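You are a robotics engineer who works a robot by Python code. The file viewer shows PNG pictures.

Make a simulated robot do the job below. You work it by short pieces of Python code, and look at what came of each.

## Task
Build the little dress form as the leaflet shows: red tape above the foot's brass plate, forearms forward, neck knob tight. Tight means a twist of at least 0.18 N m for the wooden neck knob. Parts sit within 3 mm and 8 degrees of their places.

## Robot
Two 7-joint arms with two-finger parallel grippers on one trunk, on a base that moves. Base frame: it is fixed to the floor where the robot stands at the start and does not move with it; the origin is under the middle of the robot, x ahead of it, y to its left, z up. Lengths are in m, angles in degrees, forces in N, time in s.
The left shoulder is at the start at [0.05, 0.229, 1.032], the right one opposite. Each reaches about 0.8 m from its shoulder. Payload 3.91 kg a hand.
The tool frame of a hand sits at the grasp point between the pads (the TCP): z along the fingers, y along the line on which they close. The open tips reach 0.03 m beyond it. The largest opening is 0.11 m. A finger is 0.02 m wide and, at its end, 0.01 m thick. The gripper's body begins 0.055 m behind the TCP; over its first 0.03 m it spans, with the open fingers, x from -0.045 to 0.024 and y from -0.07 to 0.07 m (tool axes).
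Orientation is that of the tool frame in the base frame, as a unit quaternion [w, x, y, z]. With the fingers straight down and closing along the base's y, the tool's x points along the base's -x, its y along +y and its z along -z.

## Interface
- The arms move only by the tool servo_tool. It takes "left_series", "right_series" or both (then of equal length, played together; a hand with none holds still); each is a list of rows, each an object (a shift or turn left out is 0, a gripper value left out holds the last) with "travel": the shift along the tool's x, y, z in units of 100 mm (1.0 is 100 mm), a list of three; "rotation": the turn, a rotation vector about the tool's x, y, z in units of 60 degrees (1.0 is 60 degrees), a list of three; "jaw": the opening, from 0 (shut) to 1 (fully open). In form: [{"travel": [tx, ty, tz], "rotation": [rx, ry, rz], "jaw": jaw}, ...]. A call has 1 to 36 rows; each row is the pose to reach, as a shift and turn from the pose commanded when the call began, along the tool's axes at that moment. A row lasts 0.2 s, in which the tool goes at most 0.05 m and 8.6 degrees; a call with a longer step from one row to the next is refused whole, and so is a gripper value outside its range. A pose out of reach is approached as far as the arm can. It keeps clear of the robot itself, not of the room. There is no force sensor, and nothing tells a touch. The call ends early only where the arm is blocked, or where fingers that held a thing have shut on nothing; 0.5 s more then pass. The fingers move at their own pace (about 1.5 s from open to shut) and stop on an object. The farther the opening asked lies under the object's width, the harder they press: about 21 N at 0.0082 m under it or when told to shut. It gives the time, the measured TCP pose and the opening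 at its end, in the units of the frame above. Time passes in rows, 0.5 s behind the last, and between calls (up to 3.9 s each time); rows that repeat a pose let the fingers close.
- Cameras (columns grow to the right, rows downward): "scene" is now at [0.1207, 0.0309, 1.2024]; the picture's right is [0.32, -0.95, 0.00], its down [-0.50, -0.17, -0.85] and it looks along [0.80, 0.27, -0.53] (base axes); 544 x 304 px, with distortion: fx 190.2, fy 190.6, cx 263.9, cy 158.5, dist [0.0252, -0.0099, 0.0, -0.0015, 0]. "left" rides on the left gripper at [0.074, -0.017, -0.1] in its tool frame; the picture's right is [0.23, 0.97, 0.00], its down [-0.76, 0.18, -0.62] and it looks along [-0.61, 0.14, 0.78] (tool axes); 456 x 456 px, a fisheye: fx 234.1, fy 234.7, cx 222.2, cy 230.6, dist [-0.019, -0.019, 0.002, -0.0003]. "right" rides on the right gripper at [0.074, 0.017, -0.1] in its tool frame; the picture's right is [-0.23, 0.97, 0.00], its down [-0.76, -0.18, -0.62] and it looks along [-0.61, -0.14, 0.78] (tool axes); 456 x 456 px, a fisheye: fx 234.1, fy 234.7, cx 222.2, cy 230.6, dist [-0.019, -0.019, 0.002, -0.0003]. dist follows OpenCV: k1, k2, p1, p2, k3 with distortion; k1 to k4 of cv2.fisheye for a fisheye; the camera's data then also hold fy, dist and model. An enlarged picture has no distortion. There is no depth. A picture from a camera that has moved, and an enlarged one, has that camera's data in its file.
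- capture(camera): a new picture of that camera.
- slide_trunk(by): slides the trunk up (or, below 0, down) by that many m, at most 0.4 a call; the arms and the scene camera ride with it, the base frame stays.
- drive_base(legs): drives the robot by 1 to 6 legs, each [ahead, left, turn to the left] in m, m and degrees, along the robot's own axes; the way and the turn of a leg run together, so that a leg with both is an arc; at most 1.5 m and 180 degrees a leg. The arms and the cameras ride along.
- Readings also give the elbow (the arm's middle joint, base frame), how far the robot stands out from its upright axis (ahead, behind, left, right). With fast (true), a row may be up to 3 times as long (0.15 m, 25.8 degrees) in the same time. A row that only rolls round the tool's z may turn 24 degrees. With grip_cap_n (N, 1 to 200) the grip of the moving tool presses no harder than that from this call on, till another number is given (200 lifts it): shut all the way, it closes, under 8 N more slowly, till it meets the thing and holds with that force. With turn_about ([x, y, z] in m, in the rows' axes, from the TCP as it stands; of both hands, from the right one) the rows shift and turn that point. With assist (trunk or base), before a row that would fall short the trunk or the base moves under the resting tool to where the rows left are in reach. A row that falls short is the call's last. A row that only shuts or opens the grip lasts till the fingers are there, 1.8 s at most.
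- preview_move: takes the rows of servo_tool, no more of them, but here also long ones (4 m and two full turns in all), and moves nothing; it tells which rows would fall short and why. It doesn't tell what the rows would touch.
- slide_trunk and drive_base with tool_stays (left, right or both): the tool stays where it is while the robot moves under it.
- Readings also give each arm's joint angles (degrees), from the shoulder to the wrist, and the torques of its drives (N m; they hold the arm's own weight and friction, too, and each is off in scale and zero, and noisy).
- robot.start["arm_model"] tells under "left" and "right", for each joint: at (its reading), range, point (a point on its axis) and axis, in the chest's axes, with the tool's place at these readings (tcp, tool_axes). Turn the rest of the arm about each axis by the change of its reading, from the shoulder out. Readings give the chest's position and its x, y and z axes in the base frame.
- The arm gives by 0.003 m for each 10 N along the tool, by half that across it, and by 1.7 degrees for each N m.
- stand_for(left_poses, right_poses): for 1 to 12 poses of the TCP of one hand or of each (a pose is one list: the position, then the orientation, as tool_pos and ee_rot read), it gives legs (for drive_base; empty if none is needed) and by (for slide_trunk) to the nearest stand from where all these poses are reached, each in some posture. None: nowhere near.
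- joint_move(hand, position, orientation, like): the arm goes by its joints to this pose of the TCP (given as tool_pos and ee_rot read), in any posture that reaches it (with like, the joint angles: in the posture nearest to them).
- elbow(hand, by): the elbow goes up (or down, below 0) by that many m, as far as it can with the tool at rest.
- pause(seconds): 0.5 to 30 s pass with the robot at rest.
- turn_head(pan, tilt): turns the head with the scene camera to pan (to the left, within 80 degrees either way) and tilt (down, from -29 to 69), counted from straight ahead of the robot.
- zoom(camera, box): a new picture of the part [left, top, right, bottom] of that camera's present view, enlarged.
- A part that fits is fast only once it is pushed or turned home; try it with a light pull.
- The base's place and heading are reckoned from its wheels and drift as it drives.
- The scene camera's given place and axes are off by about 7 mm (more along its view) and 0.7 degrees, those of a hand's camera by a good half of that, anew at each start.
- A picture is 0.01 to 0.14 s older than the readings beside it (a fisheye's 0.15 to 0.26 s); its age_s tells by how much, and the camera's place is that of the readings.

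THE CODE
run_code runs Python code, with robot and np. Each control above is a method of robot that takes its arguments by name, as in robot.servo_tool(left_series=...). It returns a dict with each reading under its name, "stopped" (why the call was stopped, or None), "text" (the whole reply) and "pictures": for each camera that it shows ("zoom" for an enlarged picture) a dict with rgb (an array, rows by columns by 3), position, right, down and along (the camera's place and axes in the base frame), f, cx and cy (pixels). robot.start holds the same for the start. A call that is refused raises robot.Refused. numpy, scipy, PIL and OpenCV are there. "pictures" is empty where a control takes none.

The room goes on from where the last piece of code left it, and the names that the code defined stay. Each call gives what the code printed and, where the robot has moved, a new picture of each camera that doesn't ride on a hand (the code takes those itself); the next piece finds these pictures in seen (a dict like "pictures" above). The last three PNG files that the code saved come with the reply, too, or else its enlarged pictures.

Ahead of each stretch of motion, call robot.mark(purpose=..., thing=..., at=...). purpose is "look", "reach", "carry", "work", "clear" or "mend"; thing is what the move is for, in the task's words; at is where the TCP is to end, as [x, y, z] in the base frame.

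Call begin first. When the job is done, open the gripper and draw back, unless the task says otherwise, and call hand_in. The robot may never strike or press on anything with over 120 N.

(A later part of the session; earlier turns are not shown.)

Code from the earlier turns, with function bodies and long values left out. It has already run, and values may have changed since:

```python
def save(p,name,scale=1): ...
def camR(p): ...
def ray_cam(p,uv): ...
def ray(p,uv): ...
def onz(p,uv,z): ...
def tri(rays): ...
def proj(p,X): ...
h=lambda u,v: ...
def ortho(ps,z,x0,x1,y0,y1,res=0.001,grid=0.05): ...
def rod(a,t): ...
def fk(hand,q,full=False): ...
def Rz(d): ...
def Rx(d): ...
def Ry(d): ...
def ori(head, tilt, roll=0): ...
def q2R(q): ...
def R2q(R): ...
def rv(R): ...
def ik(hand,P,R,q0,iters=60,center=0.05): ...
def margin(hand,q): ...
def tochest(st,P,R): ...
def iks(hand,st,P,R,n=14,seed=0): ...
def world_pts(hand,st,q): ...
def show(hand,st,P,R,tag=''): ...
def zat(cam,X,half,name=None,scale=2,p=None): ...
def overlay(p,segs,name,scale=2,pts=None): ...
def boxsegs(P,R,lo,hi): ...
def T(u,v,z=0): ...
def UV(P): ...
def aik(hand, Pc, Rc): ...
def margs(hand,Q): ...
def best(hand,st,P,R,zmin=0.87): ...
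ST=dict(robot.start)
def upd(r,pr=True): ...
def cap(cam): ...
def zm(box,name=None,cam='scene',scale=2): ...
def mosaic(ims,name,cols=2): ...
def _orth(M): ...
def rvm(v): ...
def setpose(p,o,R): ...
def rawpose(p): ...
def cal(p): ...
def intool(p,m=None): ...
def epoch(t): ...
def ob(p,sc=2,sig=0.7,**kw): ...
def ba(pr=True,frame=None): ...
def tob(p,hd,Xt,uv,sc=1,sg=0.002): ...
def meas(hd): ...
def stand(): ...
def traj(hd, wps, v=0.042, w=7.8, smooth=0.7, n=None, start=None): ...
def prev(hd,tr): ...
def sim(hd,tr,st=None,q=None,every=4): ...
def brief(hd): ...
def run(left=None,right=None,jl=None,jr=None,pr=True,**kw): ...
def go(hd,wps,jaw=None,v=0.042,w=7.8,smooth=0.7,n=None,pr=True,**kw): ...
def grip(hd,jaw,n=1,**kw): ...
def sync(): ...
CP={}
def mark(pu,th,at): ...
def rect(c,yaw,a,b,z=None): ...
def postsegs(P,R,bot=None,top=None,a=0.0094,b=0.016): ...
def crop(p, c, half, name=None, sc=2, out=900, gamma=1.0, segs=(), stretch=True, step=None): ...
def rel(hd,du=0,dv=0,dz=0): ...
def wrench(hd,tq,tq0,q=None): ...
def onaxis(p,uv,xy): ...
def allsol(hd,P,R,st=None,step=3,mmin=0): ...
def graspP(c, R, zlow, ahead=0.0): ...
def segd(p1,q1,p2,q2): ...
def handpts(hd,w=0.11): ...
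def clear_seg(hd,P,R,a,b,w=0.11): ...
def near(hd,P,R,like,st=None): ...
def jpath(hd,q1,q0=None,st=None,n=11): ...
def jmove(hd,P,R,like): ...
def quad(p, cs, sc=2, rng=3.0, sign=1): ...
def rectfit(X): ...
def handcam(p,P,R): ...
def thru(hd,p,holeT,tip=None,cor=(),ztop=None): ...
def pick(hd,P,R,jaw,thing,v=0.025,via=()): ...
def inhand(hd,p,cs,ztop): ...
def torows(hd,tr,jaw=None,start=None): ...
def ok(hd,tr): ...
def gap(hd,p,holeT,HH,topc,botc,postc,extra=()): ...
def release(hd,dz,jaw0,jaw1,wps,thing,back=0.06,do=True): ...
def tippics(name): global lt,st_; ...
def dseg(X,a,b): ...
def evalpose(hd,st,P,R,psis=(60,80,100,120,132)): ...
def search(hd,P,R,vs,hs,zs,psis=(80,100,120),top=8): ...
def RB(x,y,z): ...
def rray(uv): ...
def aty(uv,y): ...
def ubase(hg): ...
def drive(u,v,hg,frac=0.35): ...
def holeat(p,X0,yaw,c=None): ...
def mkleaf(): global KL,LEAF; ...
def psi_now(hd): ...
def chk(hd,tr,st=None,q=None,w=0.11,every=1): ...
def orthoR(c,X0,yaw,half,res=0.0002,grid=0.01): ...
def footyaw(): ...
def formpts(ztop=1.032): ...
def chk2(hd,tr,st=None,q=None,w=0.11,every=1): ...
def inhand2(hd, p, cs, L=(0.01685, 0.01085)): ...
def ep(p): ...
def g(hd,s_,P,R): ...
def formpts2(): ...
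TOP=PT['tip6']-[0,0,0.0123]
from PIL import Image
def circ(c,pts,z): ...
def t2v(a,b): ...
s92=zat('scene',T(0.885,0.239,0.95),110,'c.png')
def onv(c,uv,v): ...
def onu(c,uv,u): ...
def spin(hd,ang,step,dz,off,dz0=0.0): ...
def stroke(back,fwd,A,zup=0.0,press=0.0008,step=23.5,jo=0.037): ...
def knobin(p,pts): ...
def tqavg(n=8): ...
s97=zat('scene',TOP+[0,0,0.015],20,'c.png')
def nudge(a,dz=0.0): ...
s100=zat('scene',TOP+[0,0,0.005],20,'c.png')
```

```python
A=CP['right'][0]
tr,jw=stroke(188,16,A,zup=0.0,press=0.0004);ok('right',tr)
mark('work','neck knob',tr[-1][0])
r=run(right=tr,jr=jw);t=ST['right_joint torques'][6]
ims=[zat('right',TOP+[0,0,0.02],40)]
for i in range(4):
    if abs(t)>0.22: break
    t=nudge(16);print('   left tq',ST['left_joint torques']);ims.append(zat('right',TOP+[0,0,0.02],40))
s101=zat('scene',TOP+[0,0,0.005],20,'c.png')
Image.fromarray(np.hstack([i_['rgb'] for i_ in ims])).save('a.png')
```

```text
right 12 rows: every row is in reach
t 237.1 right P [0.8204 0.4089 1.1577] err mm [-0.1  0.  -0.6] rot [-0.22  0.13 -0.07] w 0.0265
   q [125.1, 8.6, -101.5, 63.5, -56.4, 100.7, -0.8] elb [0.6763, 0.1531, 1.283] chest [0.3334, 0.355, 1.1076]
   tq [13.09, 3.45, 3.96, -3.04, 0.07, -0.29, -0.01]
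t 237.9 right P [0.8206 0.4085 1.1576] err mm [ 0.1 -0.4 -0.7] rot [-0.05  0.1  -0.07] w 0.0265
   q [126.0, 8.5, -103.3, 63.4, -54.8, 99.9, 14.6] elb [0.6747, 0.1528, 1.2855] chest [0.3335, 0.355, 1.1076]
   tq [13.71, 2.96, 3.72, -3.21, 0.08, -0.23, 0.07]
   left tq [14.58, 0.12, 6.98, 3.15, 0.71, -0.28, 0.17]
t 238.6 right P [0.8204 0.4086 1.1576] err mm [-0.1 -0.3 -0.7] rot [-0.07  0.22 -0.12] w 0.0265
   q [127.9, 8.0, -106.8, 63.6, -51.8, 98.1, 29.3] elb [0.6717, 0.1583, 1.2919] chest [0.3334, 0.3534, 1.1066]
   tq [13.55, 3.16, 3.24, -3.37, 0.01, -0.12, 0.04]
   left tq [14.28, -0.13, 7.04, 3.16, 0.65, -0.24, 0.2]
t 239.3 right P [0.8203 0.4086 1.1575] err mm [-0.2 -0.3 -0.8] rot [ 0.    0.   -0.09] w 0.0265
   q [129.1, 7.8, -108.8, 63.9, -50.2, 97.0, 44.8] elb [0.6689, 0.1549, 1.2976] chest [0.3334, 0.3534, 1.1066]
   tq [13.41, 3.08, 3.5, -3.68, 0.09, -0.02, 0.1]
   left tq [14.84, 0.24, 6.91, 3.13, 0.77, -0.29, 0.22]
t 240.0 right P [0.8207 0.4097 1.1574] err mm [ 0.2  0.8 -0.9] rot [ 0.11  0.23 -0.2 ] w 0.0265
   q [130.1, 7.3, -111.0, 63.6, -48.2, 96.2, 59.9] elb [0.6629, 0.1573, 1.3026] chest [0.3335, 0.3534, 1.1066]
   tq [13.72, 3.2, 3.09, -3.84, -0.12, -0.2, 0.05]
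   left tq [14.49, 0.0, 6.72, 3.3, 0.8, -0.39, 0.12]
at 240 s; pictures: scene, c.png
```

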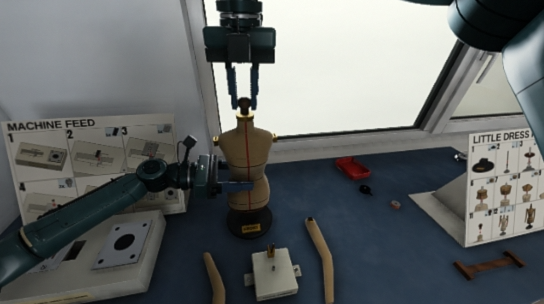

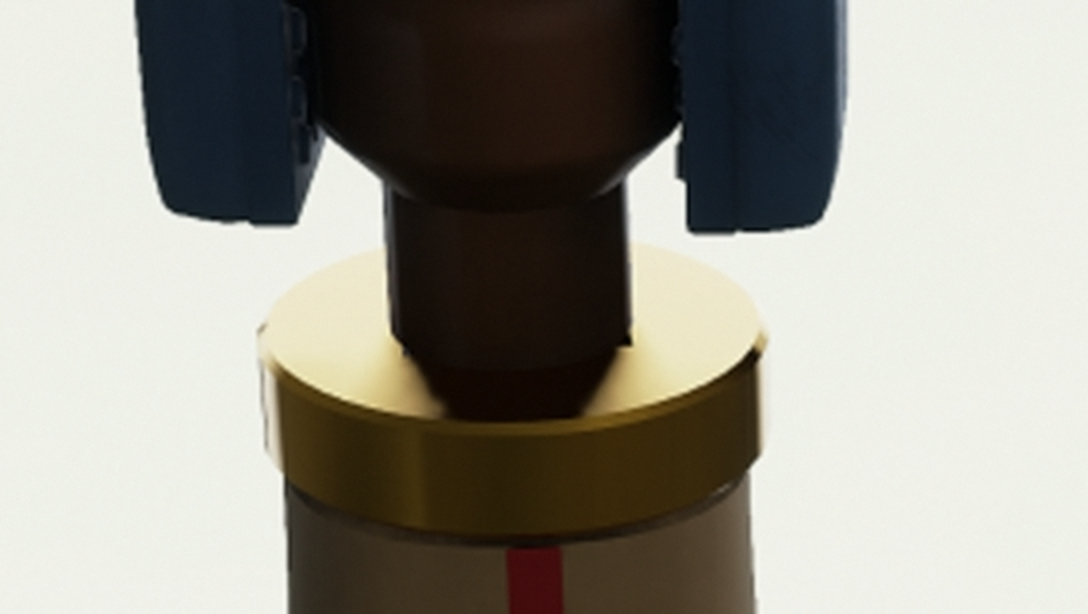

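View /workdir/runs/start0/a.png

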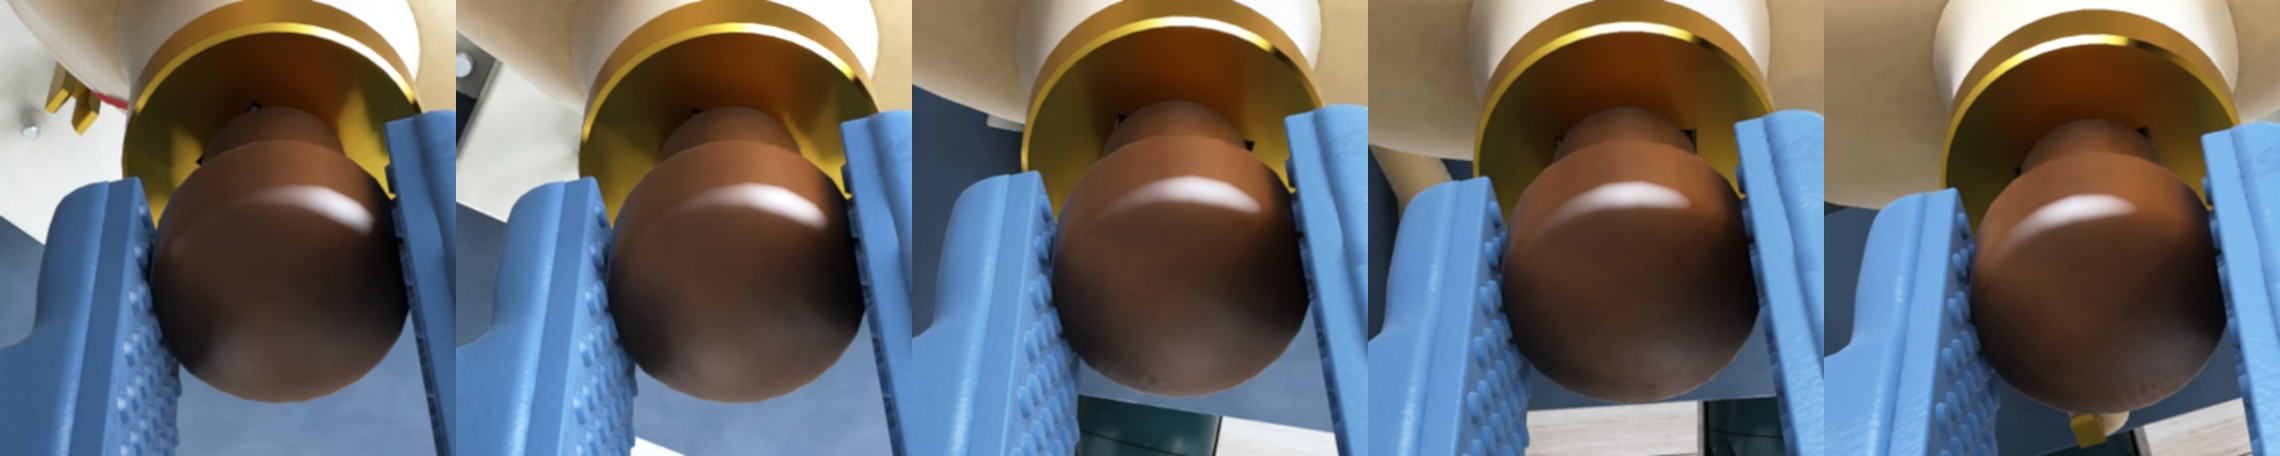

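```python
ims=[]
for i in range(4):
    t=nudge(24,0.0003 if i==0 else 0);print('   left tq',ST['left_joint torques']);ims.append(zat('right',TOP+[0,0,0.02],40))
    if abs(t)>0.2: break
s102=zat('scene',TOP+[0,0,0.005],20,'c.png');s102w=zat('scene',T(0.885,0.239,0.95),110,'b.png')
Image.fromarray(np.hstack([i_['rgb'] for i_ in ims])).save('a.png')
```

```text
t 240.9 right P [0.8205 0.4098 1.1573] err mm [ 0.   0.9 -0.7] rot [0.02 0.11 0.04] w 0.0265
   q [131.9, 6.5, -114.4, 63.6, -45.2, 94.7, 82.4] elb [0.6556, 0.1624, 1.3093] chest [0.3334, 0.3534, 1.1066]
   tq [13.18, 3.34, 3.03, -4.03, -0.01, -0.18, 0.05]
   left tq [14.62, -0.19, 6.77, 3.18, 0.7, -0.33, 0.22]
t 241.9 right P [0.8206 0.4098 1.1573] err mm [ 0.1  0.9 -0.7] rot [-0.06  0.15 -0.18] w 0.0265
   q [134.9, 5.0, -120.1, 63.4, -39.9, 92.6, 103.9] elb [0.647, 0.1646, 1.3184] chest [0.3336, 0.3558, 1.1062]
   tq [12.53, 3.26, 2.76, -4.26, -0.18, -0.12, 0.11]
   left tq [14.74, 0.27, 6.47, 3.37, 0.7, -0.31, 0.24]
t 242.9 right P [0.8209 0.4103 1.1563] err mm [ 0.4  1.4 -1.7] rot [ 0.13  0.19 -0.04] w 0.0265
   q [137.0, 3.9, -124.0, 63.8, -36.3, 90.9, 126.2] elb [0.638, 0.1716, 1.3268] chest [0.3334, 0.3558, 1.1062]
   tq [12.73, 4.58, 2.23, -4.08, -0.05, -0.14, 0.09]
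   left tq [13.91, 0.25, 7.29, 3.25, 0.78, -0.17, 0.21]
t 244.0 right P [0.8195 0.4096 1.1585] err mm [-1.   0.7  0.5] rot [-0.32  0.18 -0.27] w 0.0265
   q [138.8, 2.1, -128.2, 63.3, -32.3, 89.9, 148.1] elb [0.63, 0.1792, 1.3328] chest [0.3334, 0.3558, 1.1062]
   tq [12.33, 4.36, 2.27, -5.56, -0.29, -0.29, 0.01]
   left tq [13.96, -0.61, 7.42, 3.03, 0.87, -0.34, 0.16]
at 244 s; pictures: scene, c.png, b.png, a.png
```

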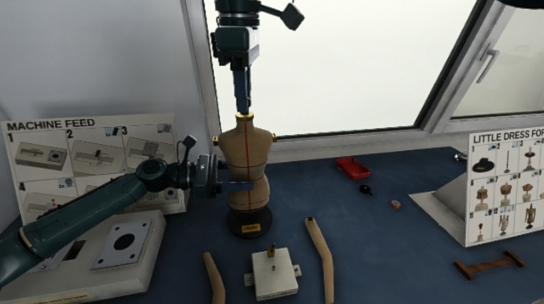

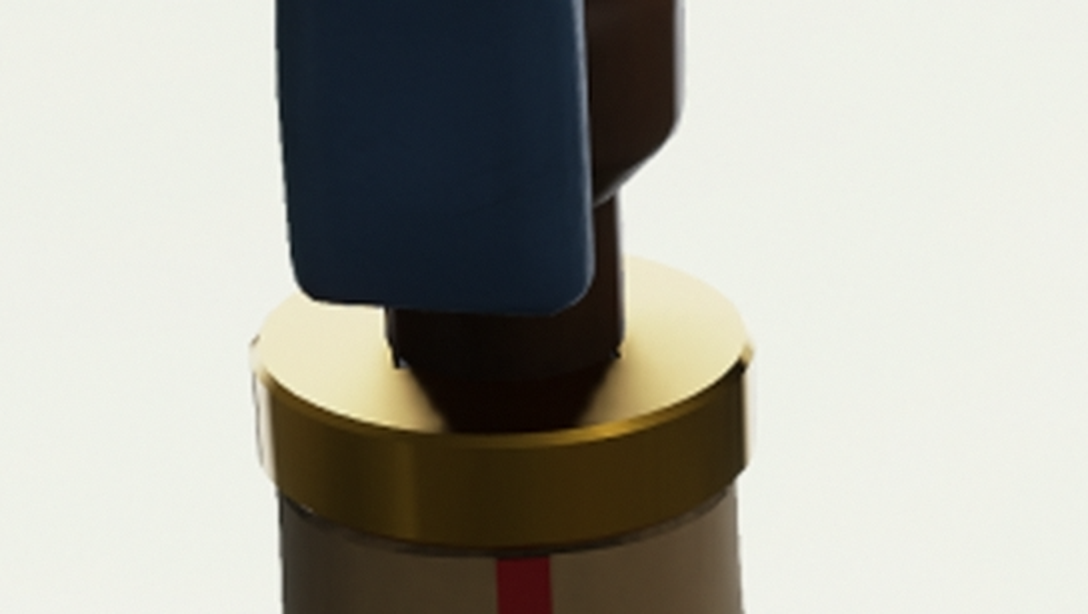

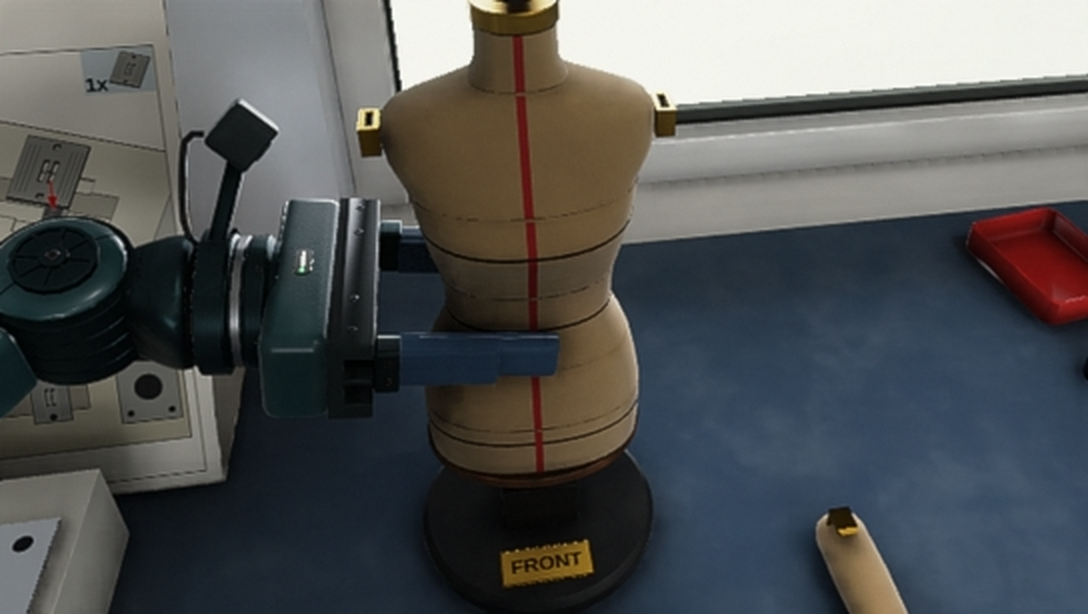

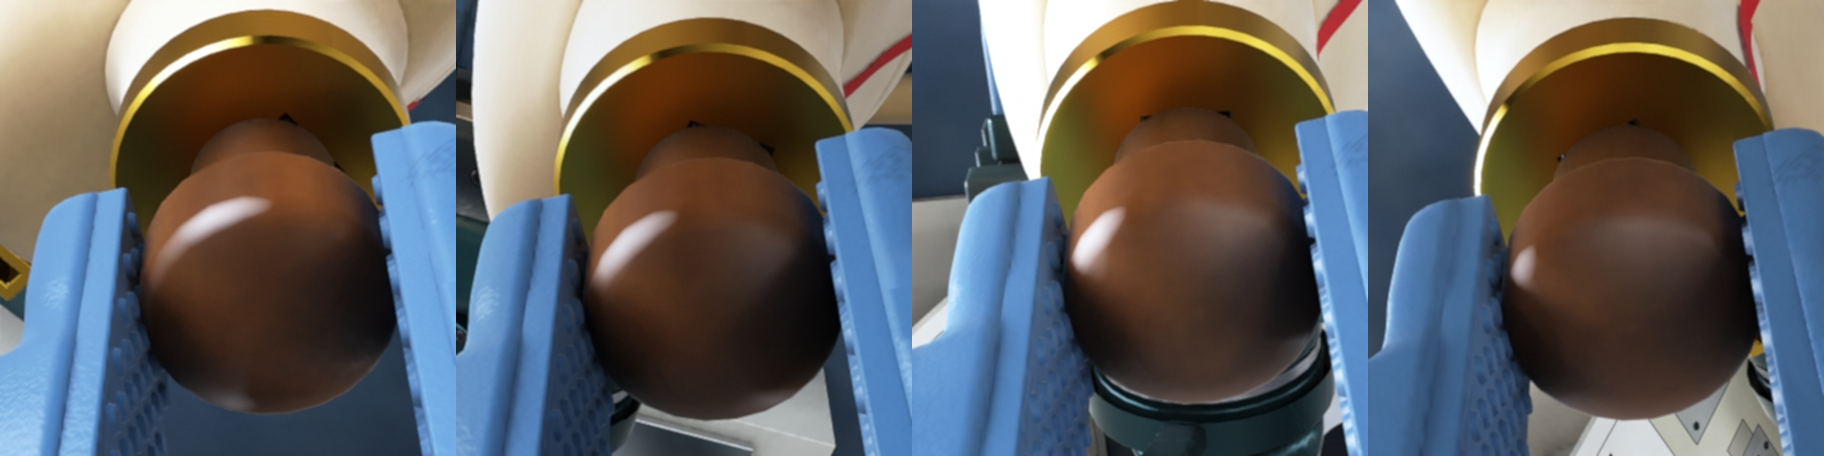

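```python
import cv2
def knobtop(p,zt=0.013,half=0.017,n=450):
    # view of the knob in the tool's own frame
    c=handcam(p,np.zeros(3),np.eye(3))
    g=np.linspace(-half,half,n);X,Y=np.meshgrid(g,g)
    Pts=np.stack([-Y.ravel(),X.ravel(),np.full(X.size,zt)],1);uv=proj(c,Pts).astype(np.float32)
    return cv2.remap(p['rgb'],uv[:,0].reshape(n,n),uv[:,1].reshape(n,n),cv2.INTER_CUBIC)
def hp(im):
    g=np.log(im[...,0].astype(np.float32)+8);d=cv2.GaussianBlur(g,(0,0),2.0)-cv2.GaussianBlur(g,(0,0),9)
    return np.clip(128+d*4500,0,255).astype(np.uint8)
Image.fromarray(np.hstack([hp(i_['rgb']) for i_ in ims])).save('a.png')
```

```text
at 244 s; pictures: a.png
```

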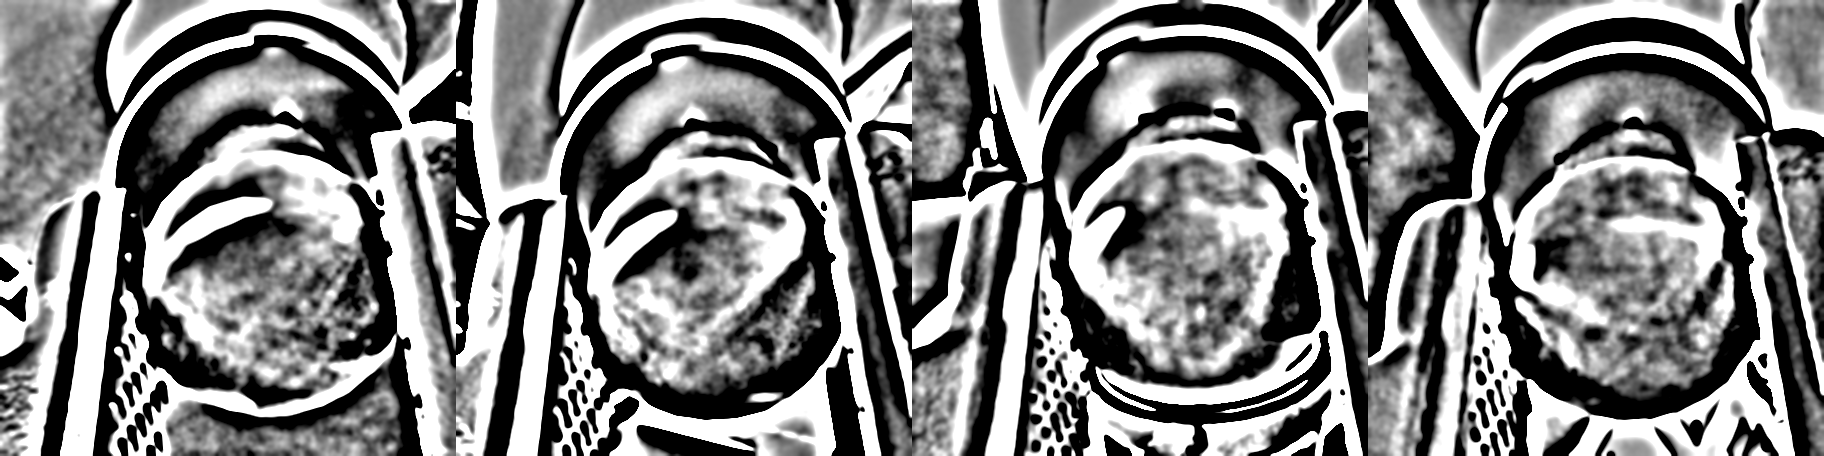

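```python
def band(p,x0=0.0012,z0=0.0165,z1=0.0255):
    c=handcam(p,np.zeros(3),np.eye(3))
    a=np.radians(np.linspace(-50,70,600));z=np.linspace(z1,z0,90);Aa,Z=np.meshgrid(a,z)
    Pts=np.stack([x0+0.0135*np.cos(Aa).ravel(),0.0135*np.sin(Aa).ravel(),Z.ravel()],1);uv=proj(c,Pts).astype(np.float32)
    return cv2.remap(p['rgb'],uv[:,0].reshape(Aa.shape),uv[:,1].reshape(Aa.shape),cv2.INTER_CUBIC)
def hp2(im):
    g=np.log(im[...,0].astype(np.float32)+8);d=cv2.GaussianBlur(g,(0,0),3.0)-cv2.GaussianBlur(g,(0,0),sigmaX=25,sigmaY=3)
    return np.clip(128+d*4000,0,255).astype(np.uint8)
Bs=[band(p_) for p_ in ims]
Image.fromarray(np.hstack([np.vstack(Bs),np.vstack([np.dstack([hp2(b)]*3) for b in Bs])])).save('a.png')
Image.fromarray(np.hstack([knobtop(p_,0.02,0.019,400) for p_ in ims])).save('b.png')
def gam(im): return (255*(im/255.)**0.55).astype(np.uint8)
Image.fromarray(np.vstack([np.hstack([gam(p_['rgb']) for p_ in row]) for row in ((s100,s101),(s102,s97))])).resize((1632,912),Image.LANCZOS).save('c.png')
```

```text
at 244 s; pictures: a.png, b.png, c.png
```

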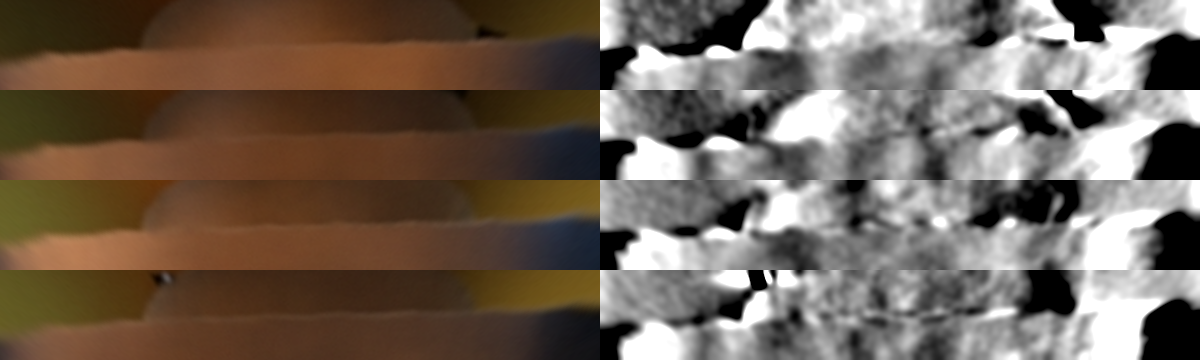

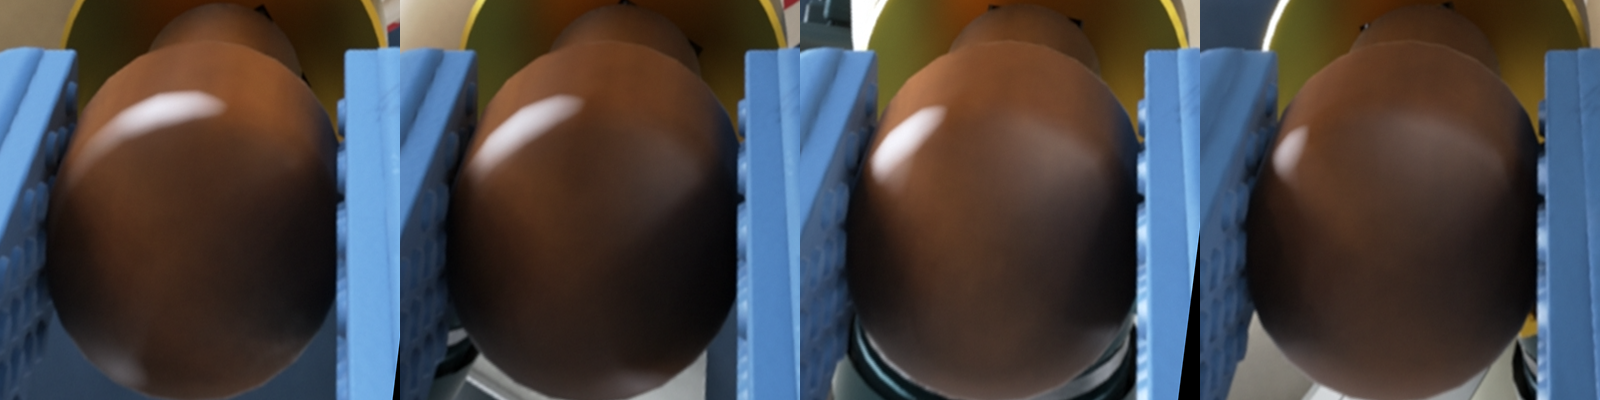

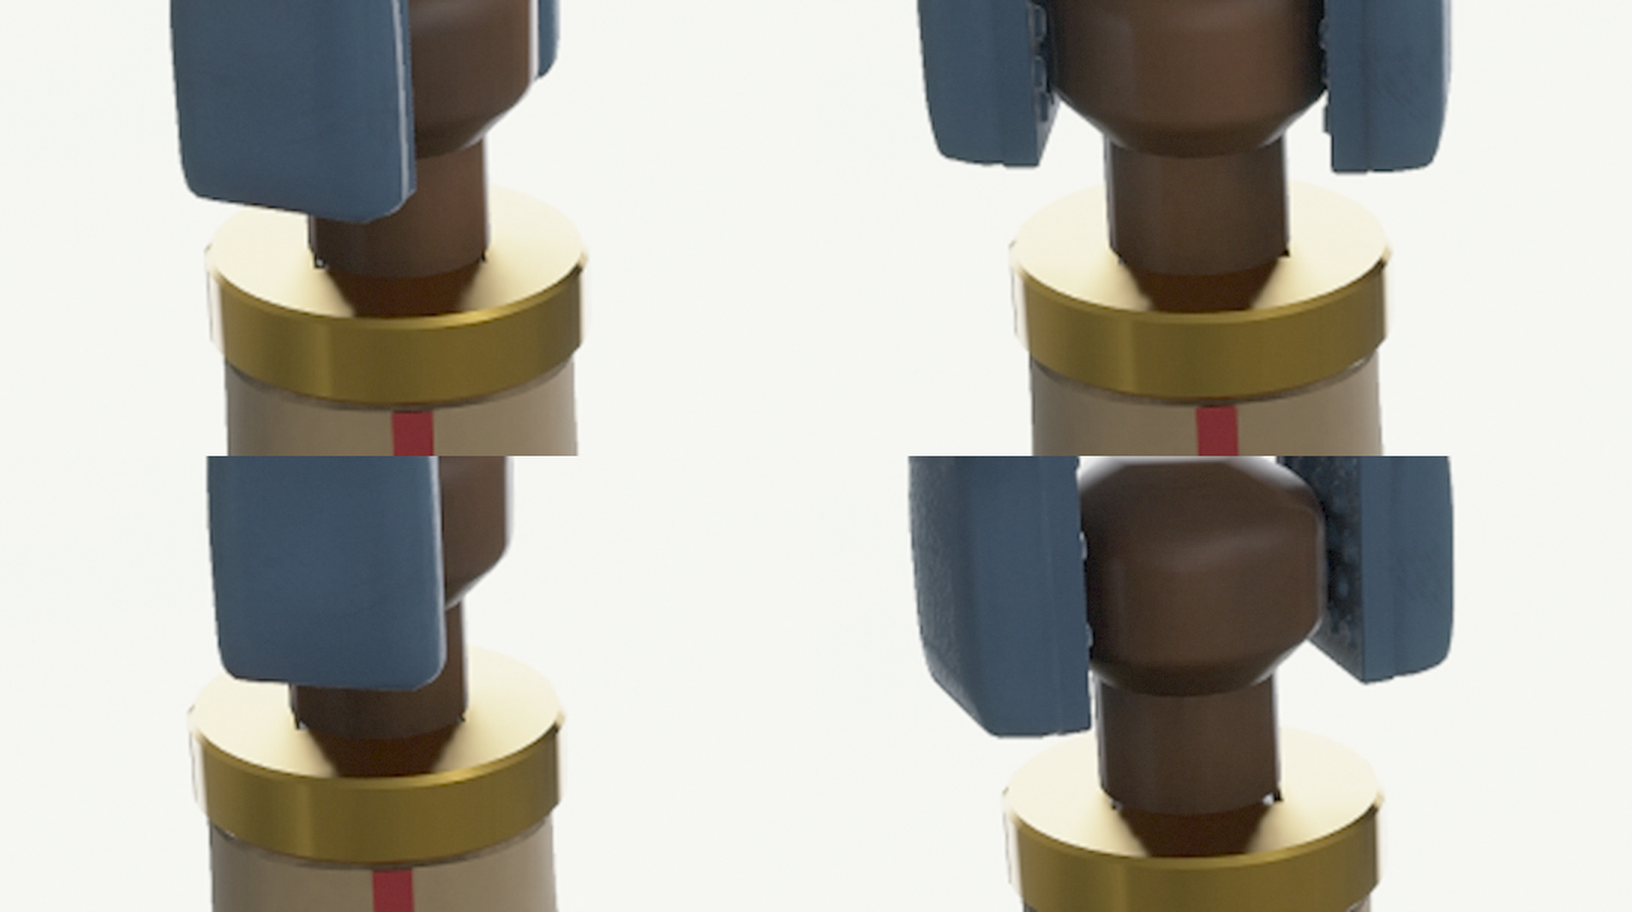

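```python
A=CP['right'][0]
tr,jw=stroke(221,72,A,zup=0.0,press=0.0006);ok('right',tr)
mark('work','neck knob',tr[-1][0])
r=run(right=tr,jr=jw);t=ST['right_joint torques'][6];print('   left tq',ST['left_joint torques'])
ims=[zat('right',TOP+[0,0,0.02],40)];tot=1348+72
for i in range(5):
    if abs(t)>0.2: break
    t=nudge(16);tot+=16;print('   left tq',ST['left_joint torques'],tot);ims.append(zat('right',TOP+[0,0,0.02],40))
s103=zat('scene',TOP+[0,0,0.005],20,'c.png');s103w=zat('scene',T(0.885,0.239,0.95),110,'b.png')
Image.fromarray(np.hstack([knobtop(p_,0.02,0.022,300) for p_ in ims])).save('a.png')
```

```text
right 16 rows: every row is in reach
t 248.7 right P [0.8207 0.4099 1.1576] err mm [0.2 1.  0.2] rot [-0.    0.26  0.  ] w 0.0265
   q [125.7, 8.7, -102.7, 63.7, -55.3, 100.1, 9.8] elb [0.677, 0.1538, 1.2857] chest [0.3335, 0.3558, 1.1066]
   tq [13.78, 2.73, 3.48, -3.15, 0.1, -0.21, 0.26]
   left tq [13.99, -0.02, 7.7, 3.51, 0.96, -0.32, 0.13]
at 249 s; pictures: scene, c.png, b.png, a.png
```

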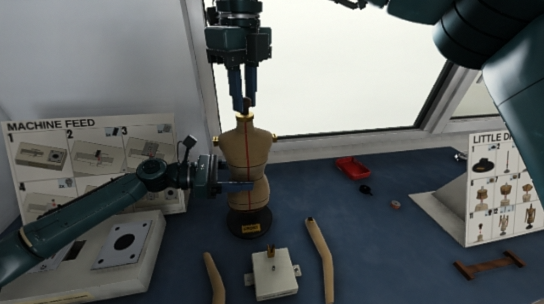

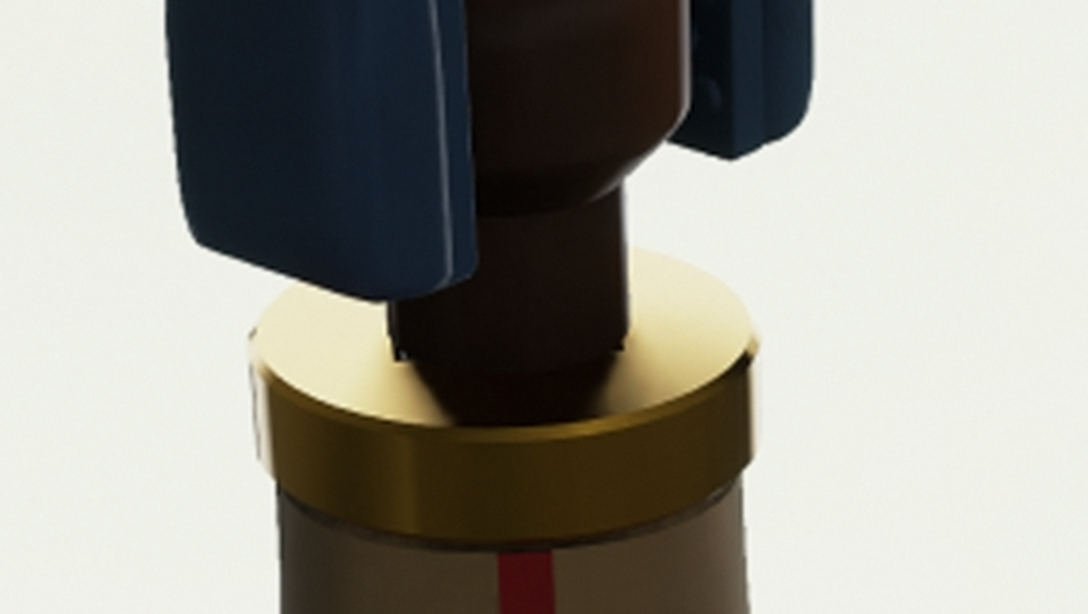

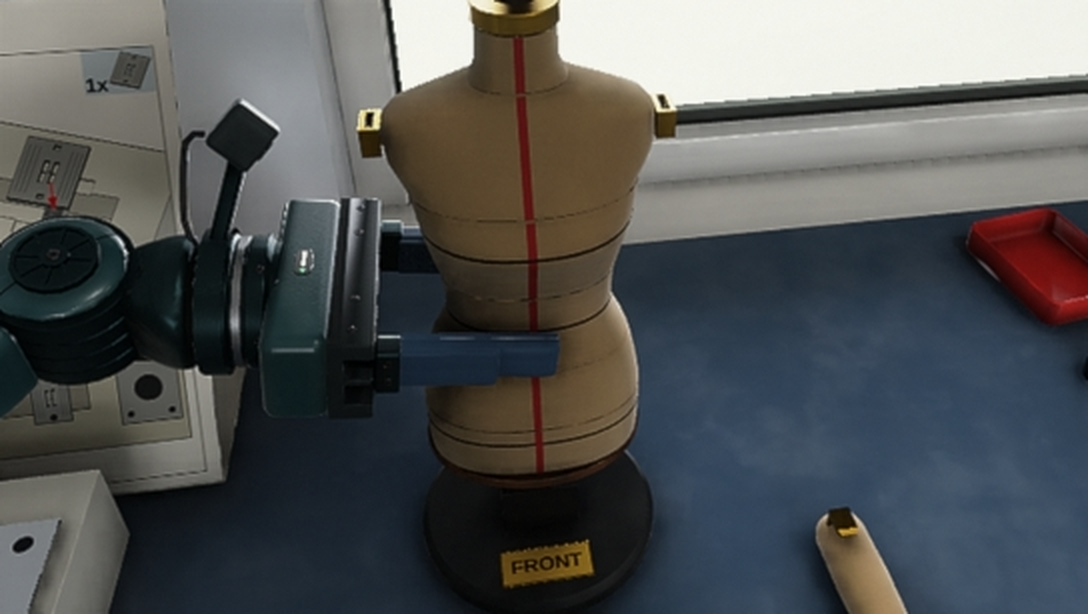

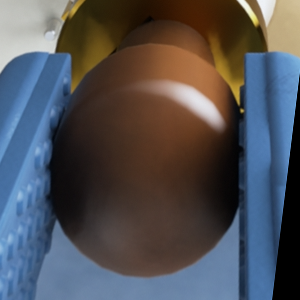

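```python
def rest(n=2):
    o=[]
    for _ in range(n): upd(robot.pause(seconds=0.5),False);o.append(ST['right_joint torques'][6])
    return o
print(rest(1))
t=nudge(6);tot+=6;print('   left tq',ST['left_joint torques'],tot);ims.append(zat('right',TOP+[0,0,0.02],40))
print(rest(1))
s104w=zat('scene',T(0.885,0.239,0.95),110,'b.png')
```

```text
[0.06]
t 249.9 right P [0.8212 0.4087 1.157 ] err mm [ 0.7 -0.2 -0.4] rot [-0.09  0.21  0.05] w 0.0265
   q [126.0, 8.5, -103.4, 63.5, -54.8, 99.8, 15.3] elb [0.6745, 0.1537, 1.2869] chest [0.3337, 0.3559, 1.1067]
   tq [13.05, 3.5, 3.56, -3.08, -0.22, -0.25, 0.2]
   left tq [14.26, -0.45, 7.06, 3.59, 0.88, -0.28, 0.11] 1426
[0.06]
at 250 s; pictures: scene, b.png
```

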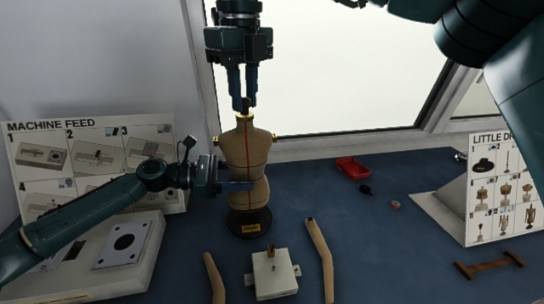

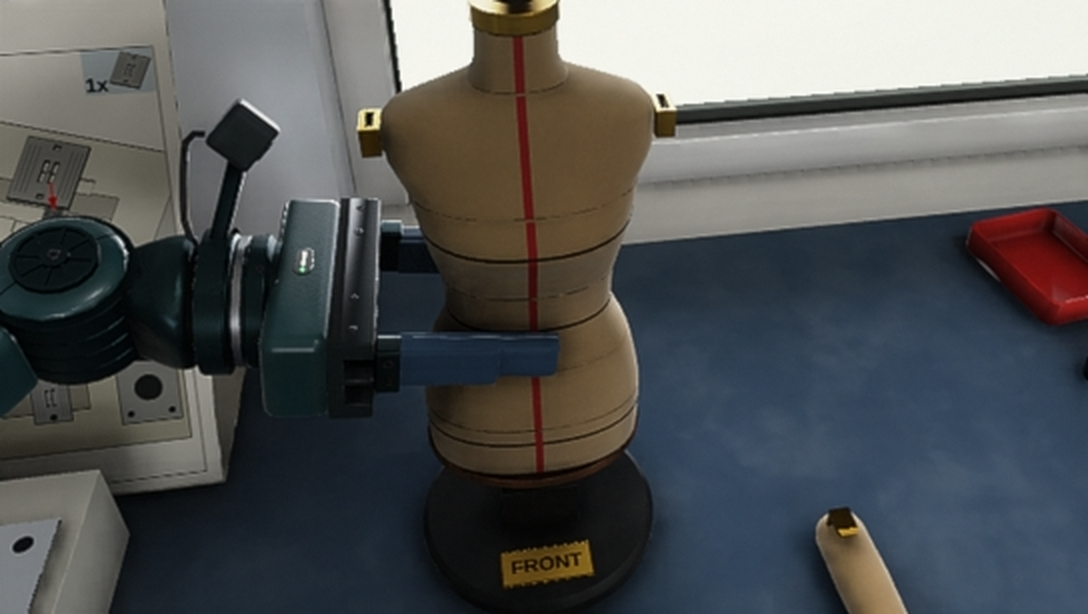

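```python
ims=[zat('right',TOP+[0,0,0.02],40)]
for i in range(3):
    t=nudge(8);tot+=8;print('   left tq',ST['left_joint torques'],tot);ims.append(zat('right',TOP+[0,0,0.02],40))
    if t>0.33: break
s105w=zat('scene',T(0.885,0.239,0.95),110,'b.png')
Bs=[band(p_,0.001,0.012,0.023) for p_ in ims]
Image.fromarray(np.hstack([np.vstack(Bs),np.vstack([np.dstack([hp2(b)]*3) for b in Bs])])).save('a.png')
Image.fromarray(np.hstack([knobtop(p_,0.02,0.022,380) for p_ in ims])).save('c.png')
```

```text
t 250.9 right P [0.821  0.4087 1.1569] err mm [ 0.5 -0.2 -0.5] rot [0.07 0.15 0.13] w 0.0265
   q [126.5, 8.5, -104.3, 63.8, -54.0, 99.1, 23.1] elb [0.6735, 0.1531, 1.2888] chest [0.3335, 0.3558, 1.1067]
   tq [13.68, 3.04, 3.44, -3.49, 0.0, -0.12, 0.18]
   left tq [14.78, -0.48, 7.13, 3.54, 0.96, -0.44, 0.2] 1434
t 251.4 right P [0.8208 0.4088 1.1569] err mm [ 0.3 -0.1 -0.5] rot [0.08 0.14 0.05] w 0.0265
   q [127.1, 8.3, -105.3, 63.8, -53.2, 98.7, 30.8] elb [0.6719, 0.1535, 1.2914] chest [0.3335, 0.3558, 1.1067]
   tq [13.24, 3.02, 3.42, -3.33, 0.0, -0.32, 0.15]
   left tq [14.45, -0.7, 7.25, 3.46, 0.89, -0.38, 0.14] 1442
t 251.9 right P [0.8207 0.4088 1.1569] err mm [ 0.2 -0.1 -0.5] rot [0.09 0.14 0.01] w 0.0265
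   q [127.6, 8.2, -106.3, 63.8, -52.3, 98.2, 38.5] elb [0.6702, 0.1543, 1.2922] chest [0.3335, 0.3558, 1.1066]
   tq [13.66, 2.98, 3.59, -3.49, -0.04, -0.23, 0.15]
   left tq [14.3, -0.27, 7.35, 3.33, 0.97, -0.39, 0.09] 1450
at 252 s; pictures: scene, b.png, a.png, c.png
```

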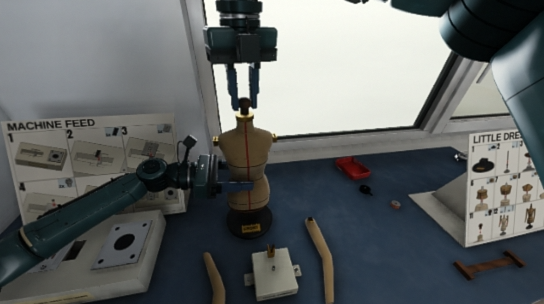

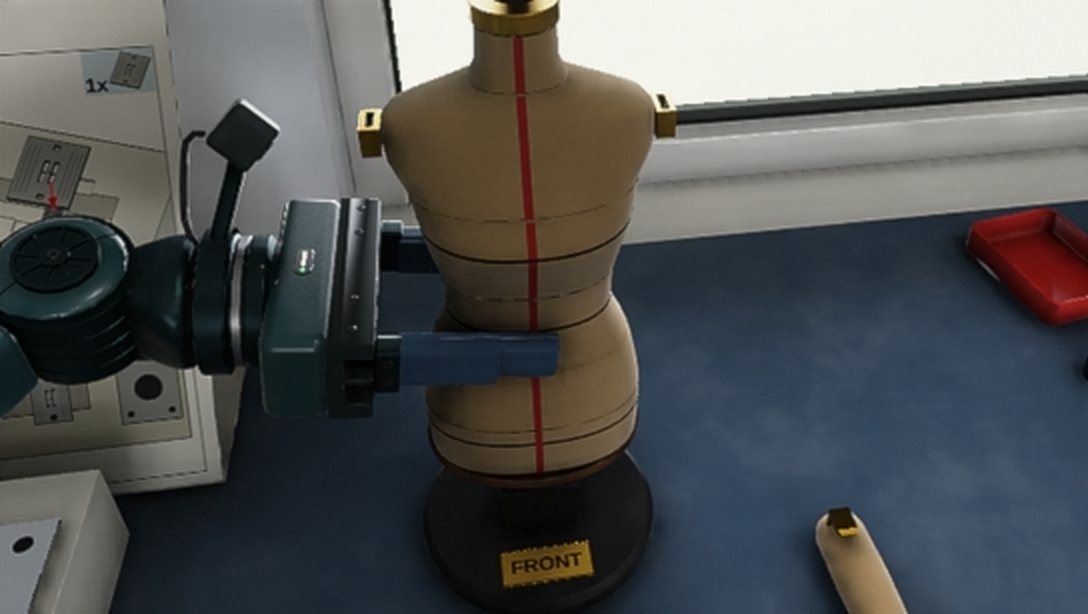

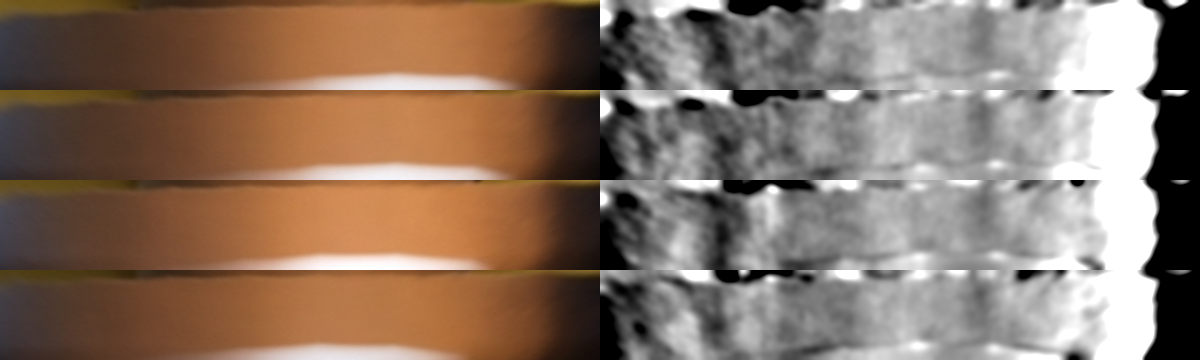

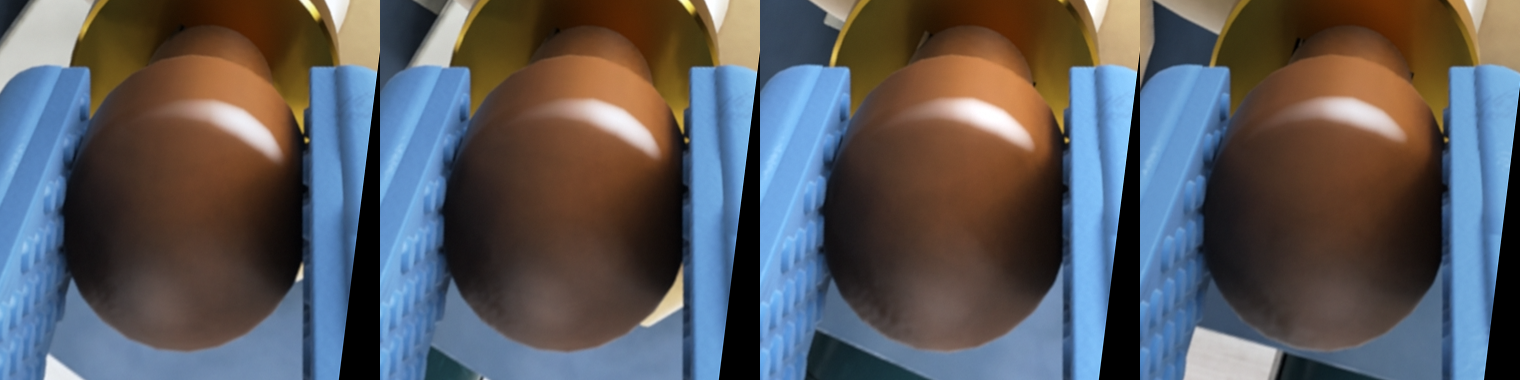

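```python
r106=zat('right',TOP+[0,0,0.003],22,'a.png');s106=zat('scene',TOP+[0,0,0.002],14)
Image.fromarray(gam(s106['rgb'])).resize((1088,608),Image.LANCZOS).save('b.png')
L106=cap('left');Image.fromarray(L106['rgb']).resize((912,912),Image.LANCZOS).save('c.png')
```

```text
at 252 s; pictures: a.png, b.png, c.png
```

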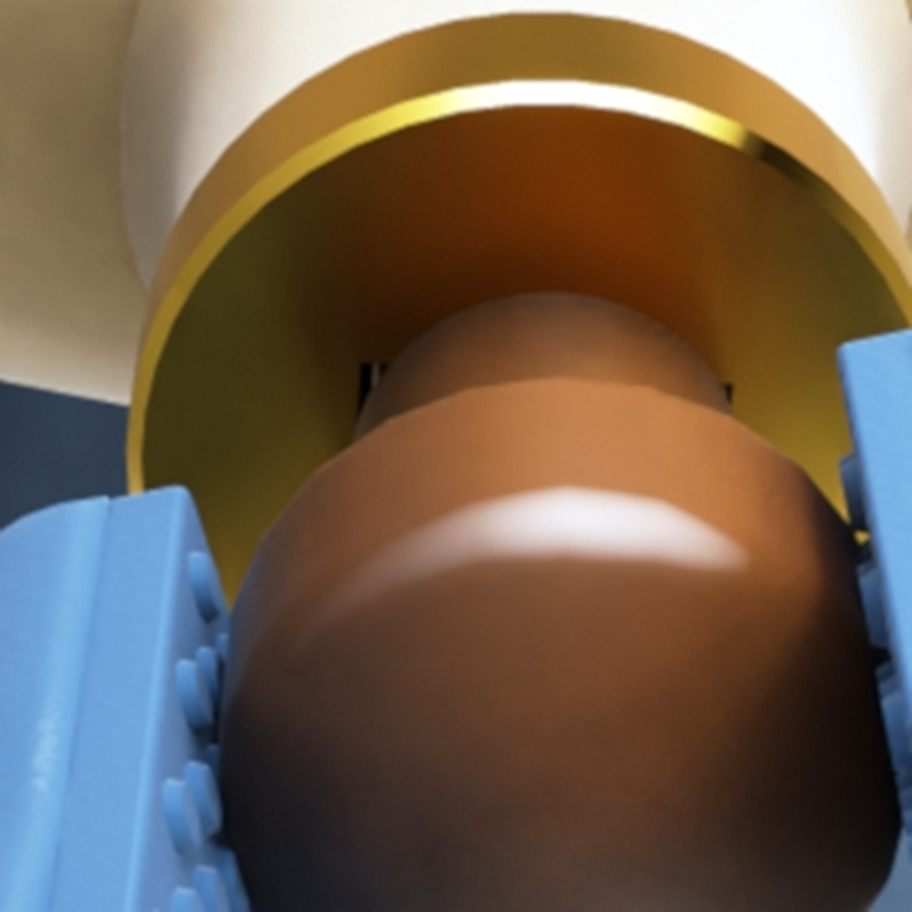

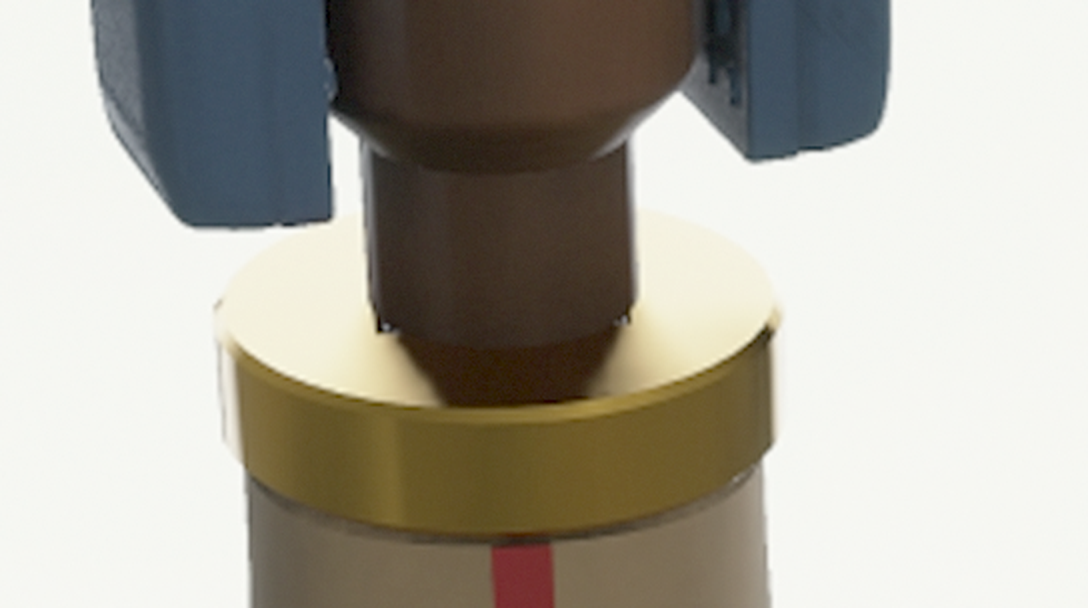

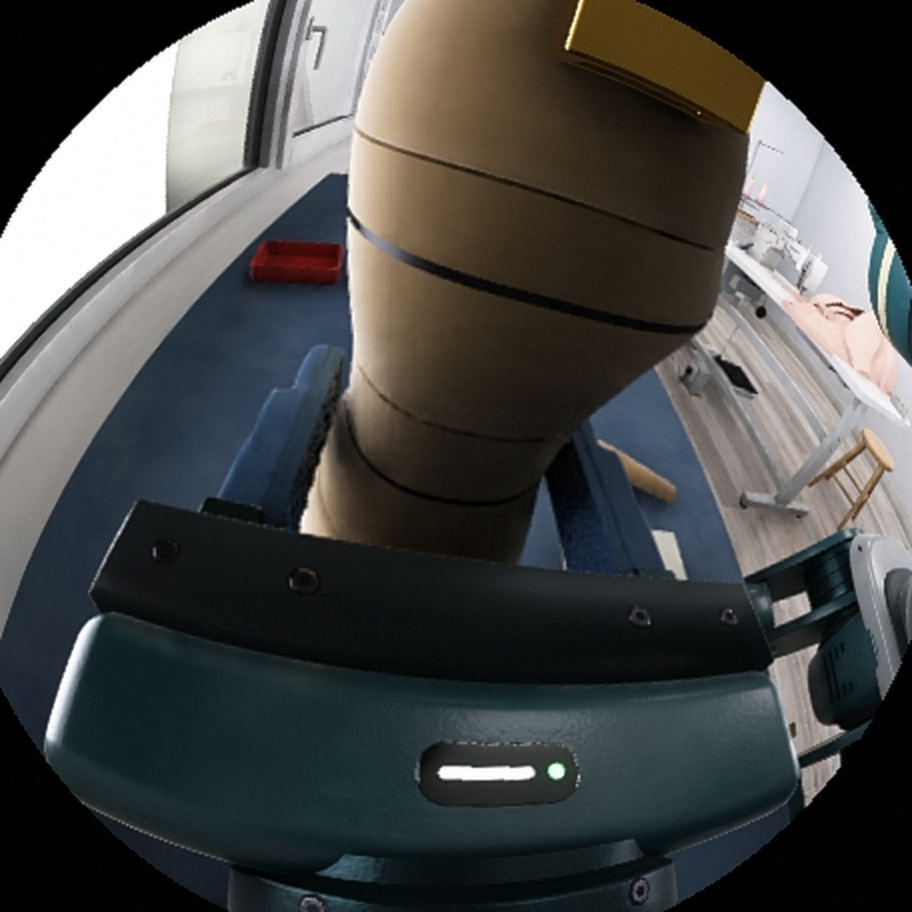

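```python
def shift(a,b,box,m=6):
    x0,y0,x1,y1=[int(v/2) for v in box];up=6
    ga=cv2.resize(cv2.cvtColor(a['rgb'],cv2.COLOR_RGB2GRAY),None,fx=up,fy=up,interpolation=cv2.INTER_CUBIC);gb=cv2.resize(cv2.cvtColor(b['rgb'],cv2.COLOR_RGB2GRAY),None,fx=up,fy=up,interpolation=cv2.INTER_CUBIC)
    t=ga[y0*up:y1*up,x0*up:x1*up];ys=max(y0-m,0);s=gb[ys*up:(y1+m)*up,(x0-m)*up:(x1+m)*up]
    r=cv2.matchTemplate(s,t,cv2.TM_CCOEFF_NORMED);_,mx,_,l=cv2.minMaxLoc(r);return np.round(2*(np.array(l)/up-[m,y0-ys]),1)
for nm in ('s98w','s99w','s102w','s103w','s104w','s105w'):
    b=globals()[nm];print(nm,[ (k,shift(s92,b,bx).tolist()) for k,bx in (('front',(495,535,600,590)),('plate',(520,440,645,490)),('chest',(480,210,640,290)),('sockL',(350,100,400,165)),('sockR',(635,85,685,140)),('neck',(460,16,575,100)))])
Image.fromarray(np.vstack([np.hstack([gam(p_['rgb'])[60:,100:420] for p_ in row]) for row in ((s100,s101),(s102,s103))])).resize((1600,1220),Image.LANCZOS).save('c.png')
```

```text
s98w [('front', [0.3, 0.7]), ('plate', [0.0, 0.3]), ('chest', [-0.3, 0.0]), ('sockL', [0.3, -2.0]), ('sockR', [0.3, 0.7]), ('neck', [1.0, -0.3])]
s99w [('front', [0.0, 0.3]), ('plate', [0.7, 0.3]), ('chest', [2.0, -0.3]), ('sockL', [3.3, -3.0]), ('sockR', [3.3, 1.3]), ('neck', [4.7, -0.7])]
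s102w [('front', [0.0, 0.3]), ('plate', [0.0, 0.7]), ('chest', [-0.7, 1.3]), ('sockL', [-0.3, -1.0]), ('sockR', [0.3, 2.0]), ('neck', [0.7, 1.0])]
s103w [('front', [0.0, 1.0]), ('plate', [0.0, 1.3]), ('chest', [-0.3, 2.0]), ('sockL', [0.0, 0.0]), ('sockR', [0.3, 3.0]), ('neck', [1.0, 2.0])]
s104w [('front', [0.0, 1.0]), ('plate', [0.0, 1.0]), ('chest', [-0.7, 1.7]), ('sockL', [0.0, -0.3]), ('sockR', [0.0, 2.7]), ('neck', [1.0, 1.3])]
s105w [('front', [0.0, 1.0]), ('plate', [0.0, 1.3]), ('chest', [-0.7, 2.0]), ('sockL', [0.0, 0.0]), ('sockR', [0.3, 3.0]), ('neck', [1.0, 1.7])]
at 252 s; pictures: c.png
```

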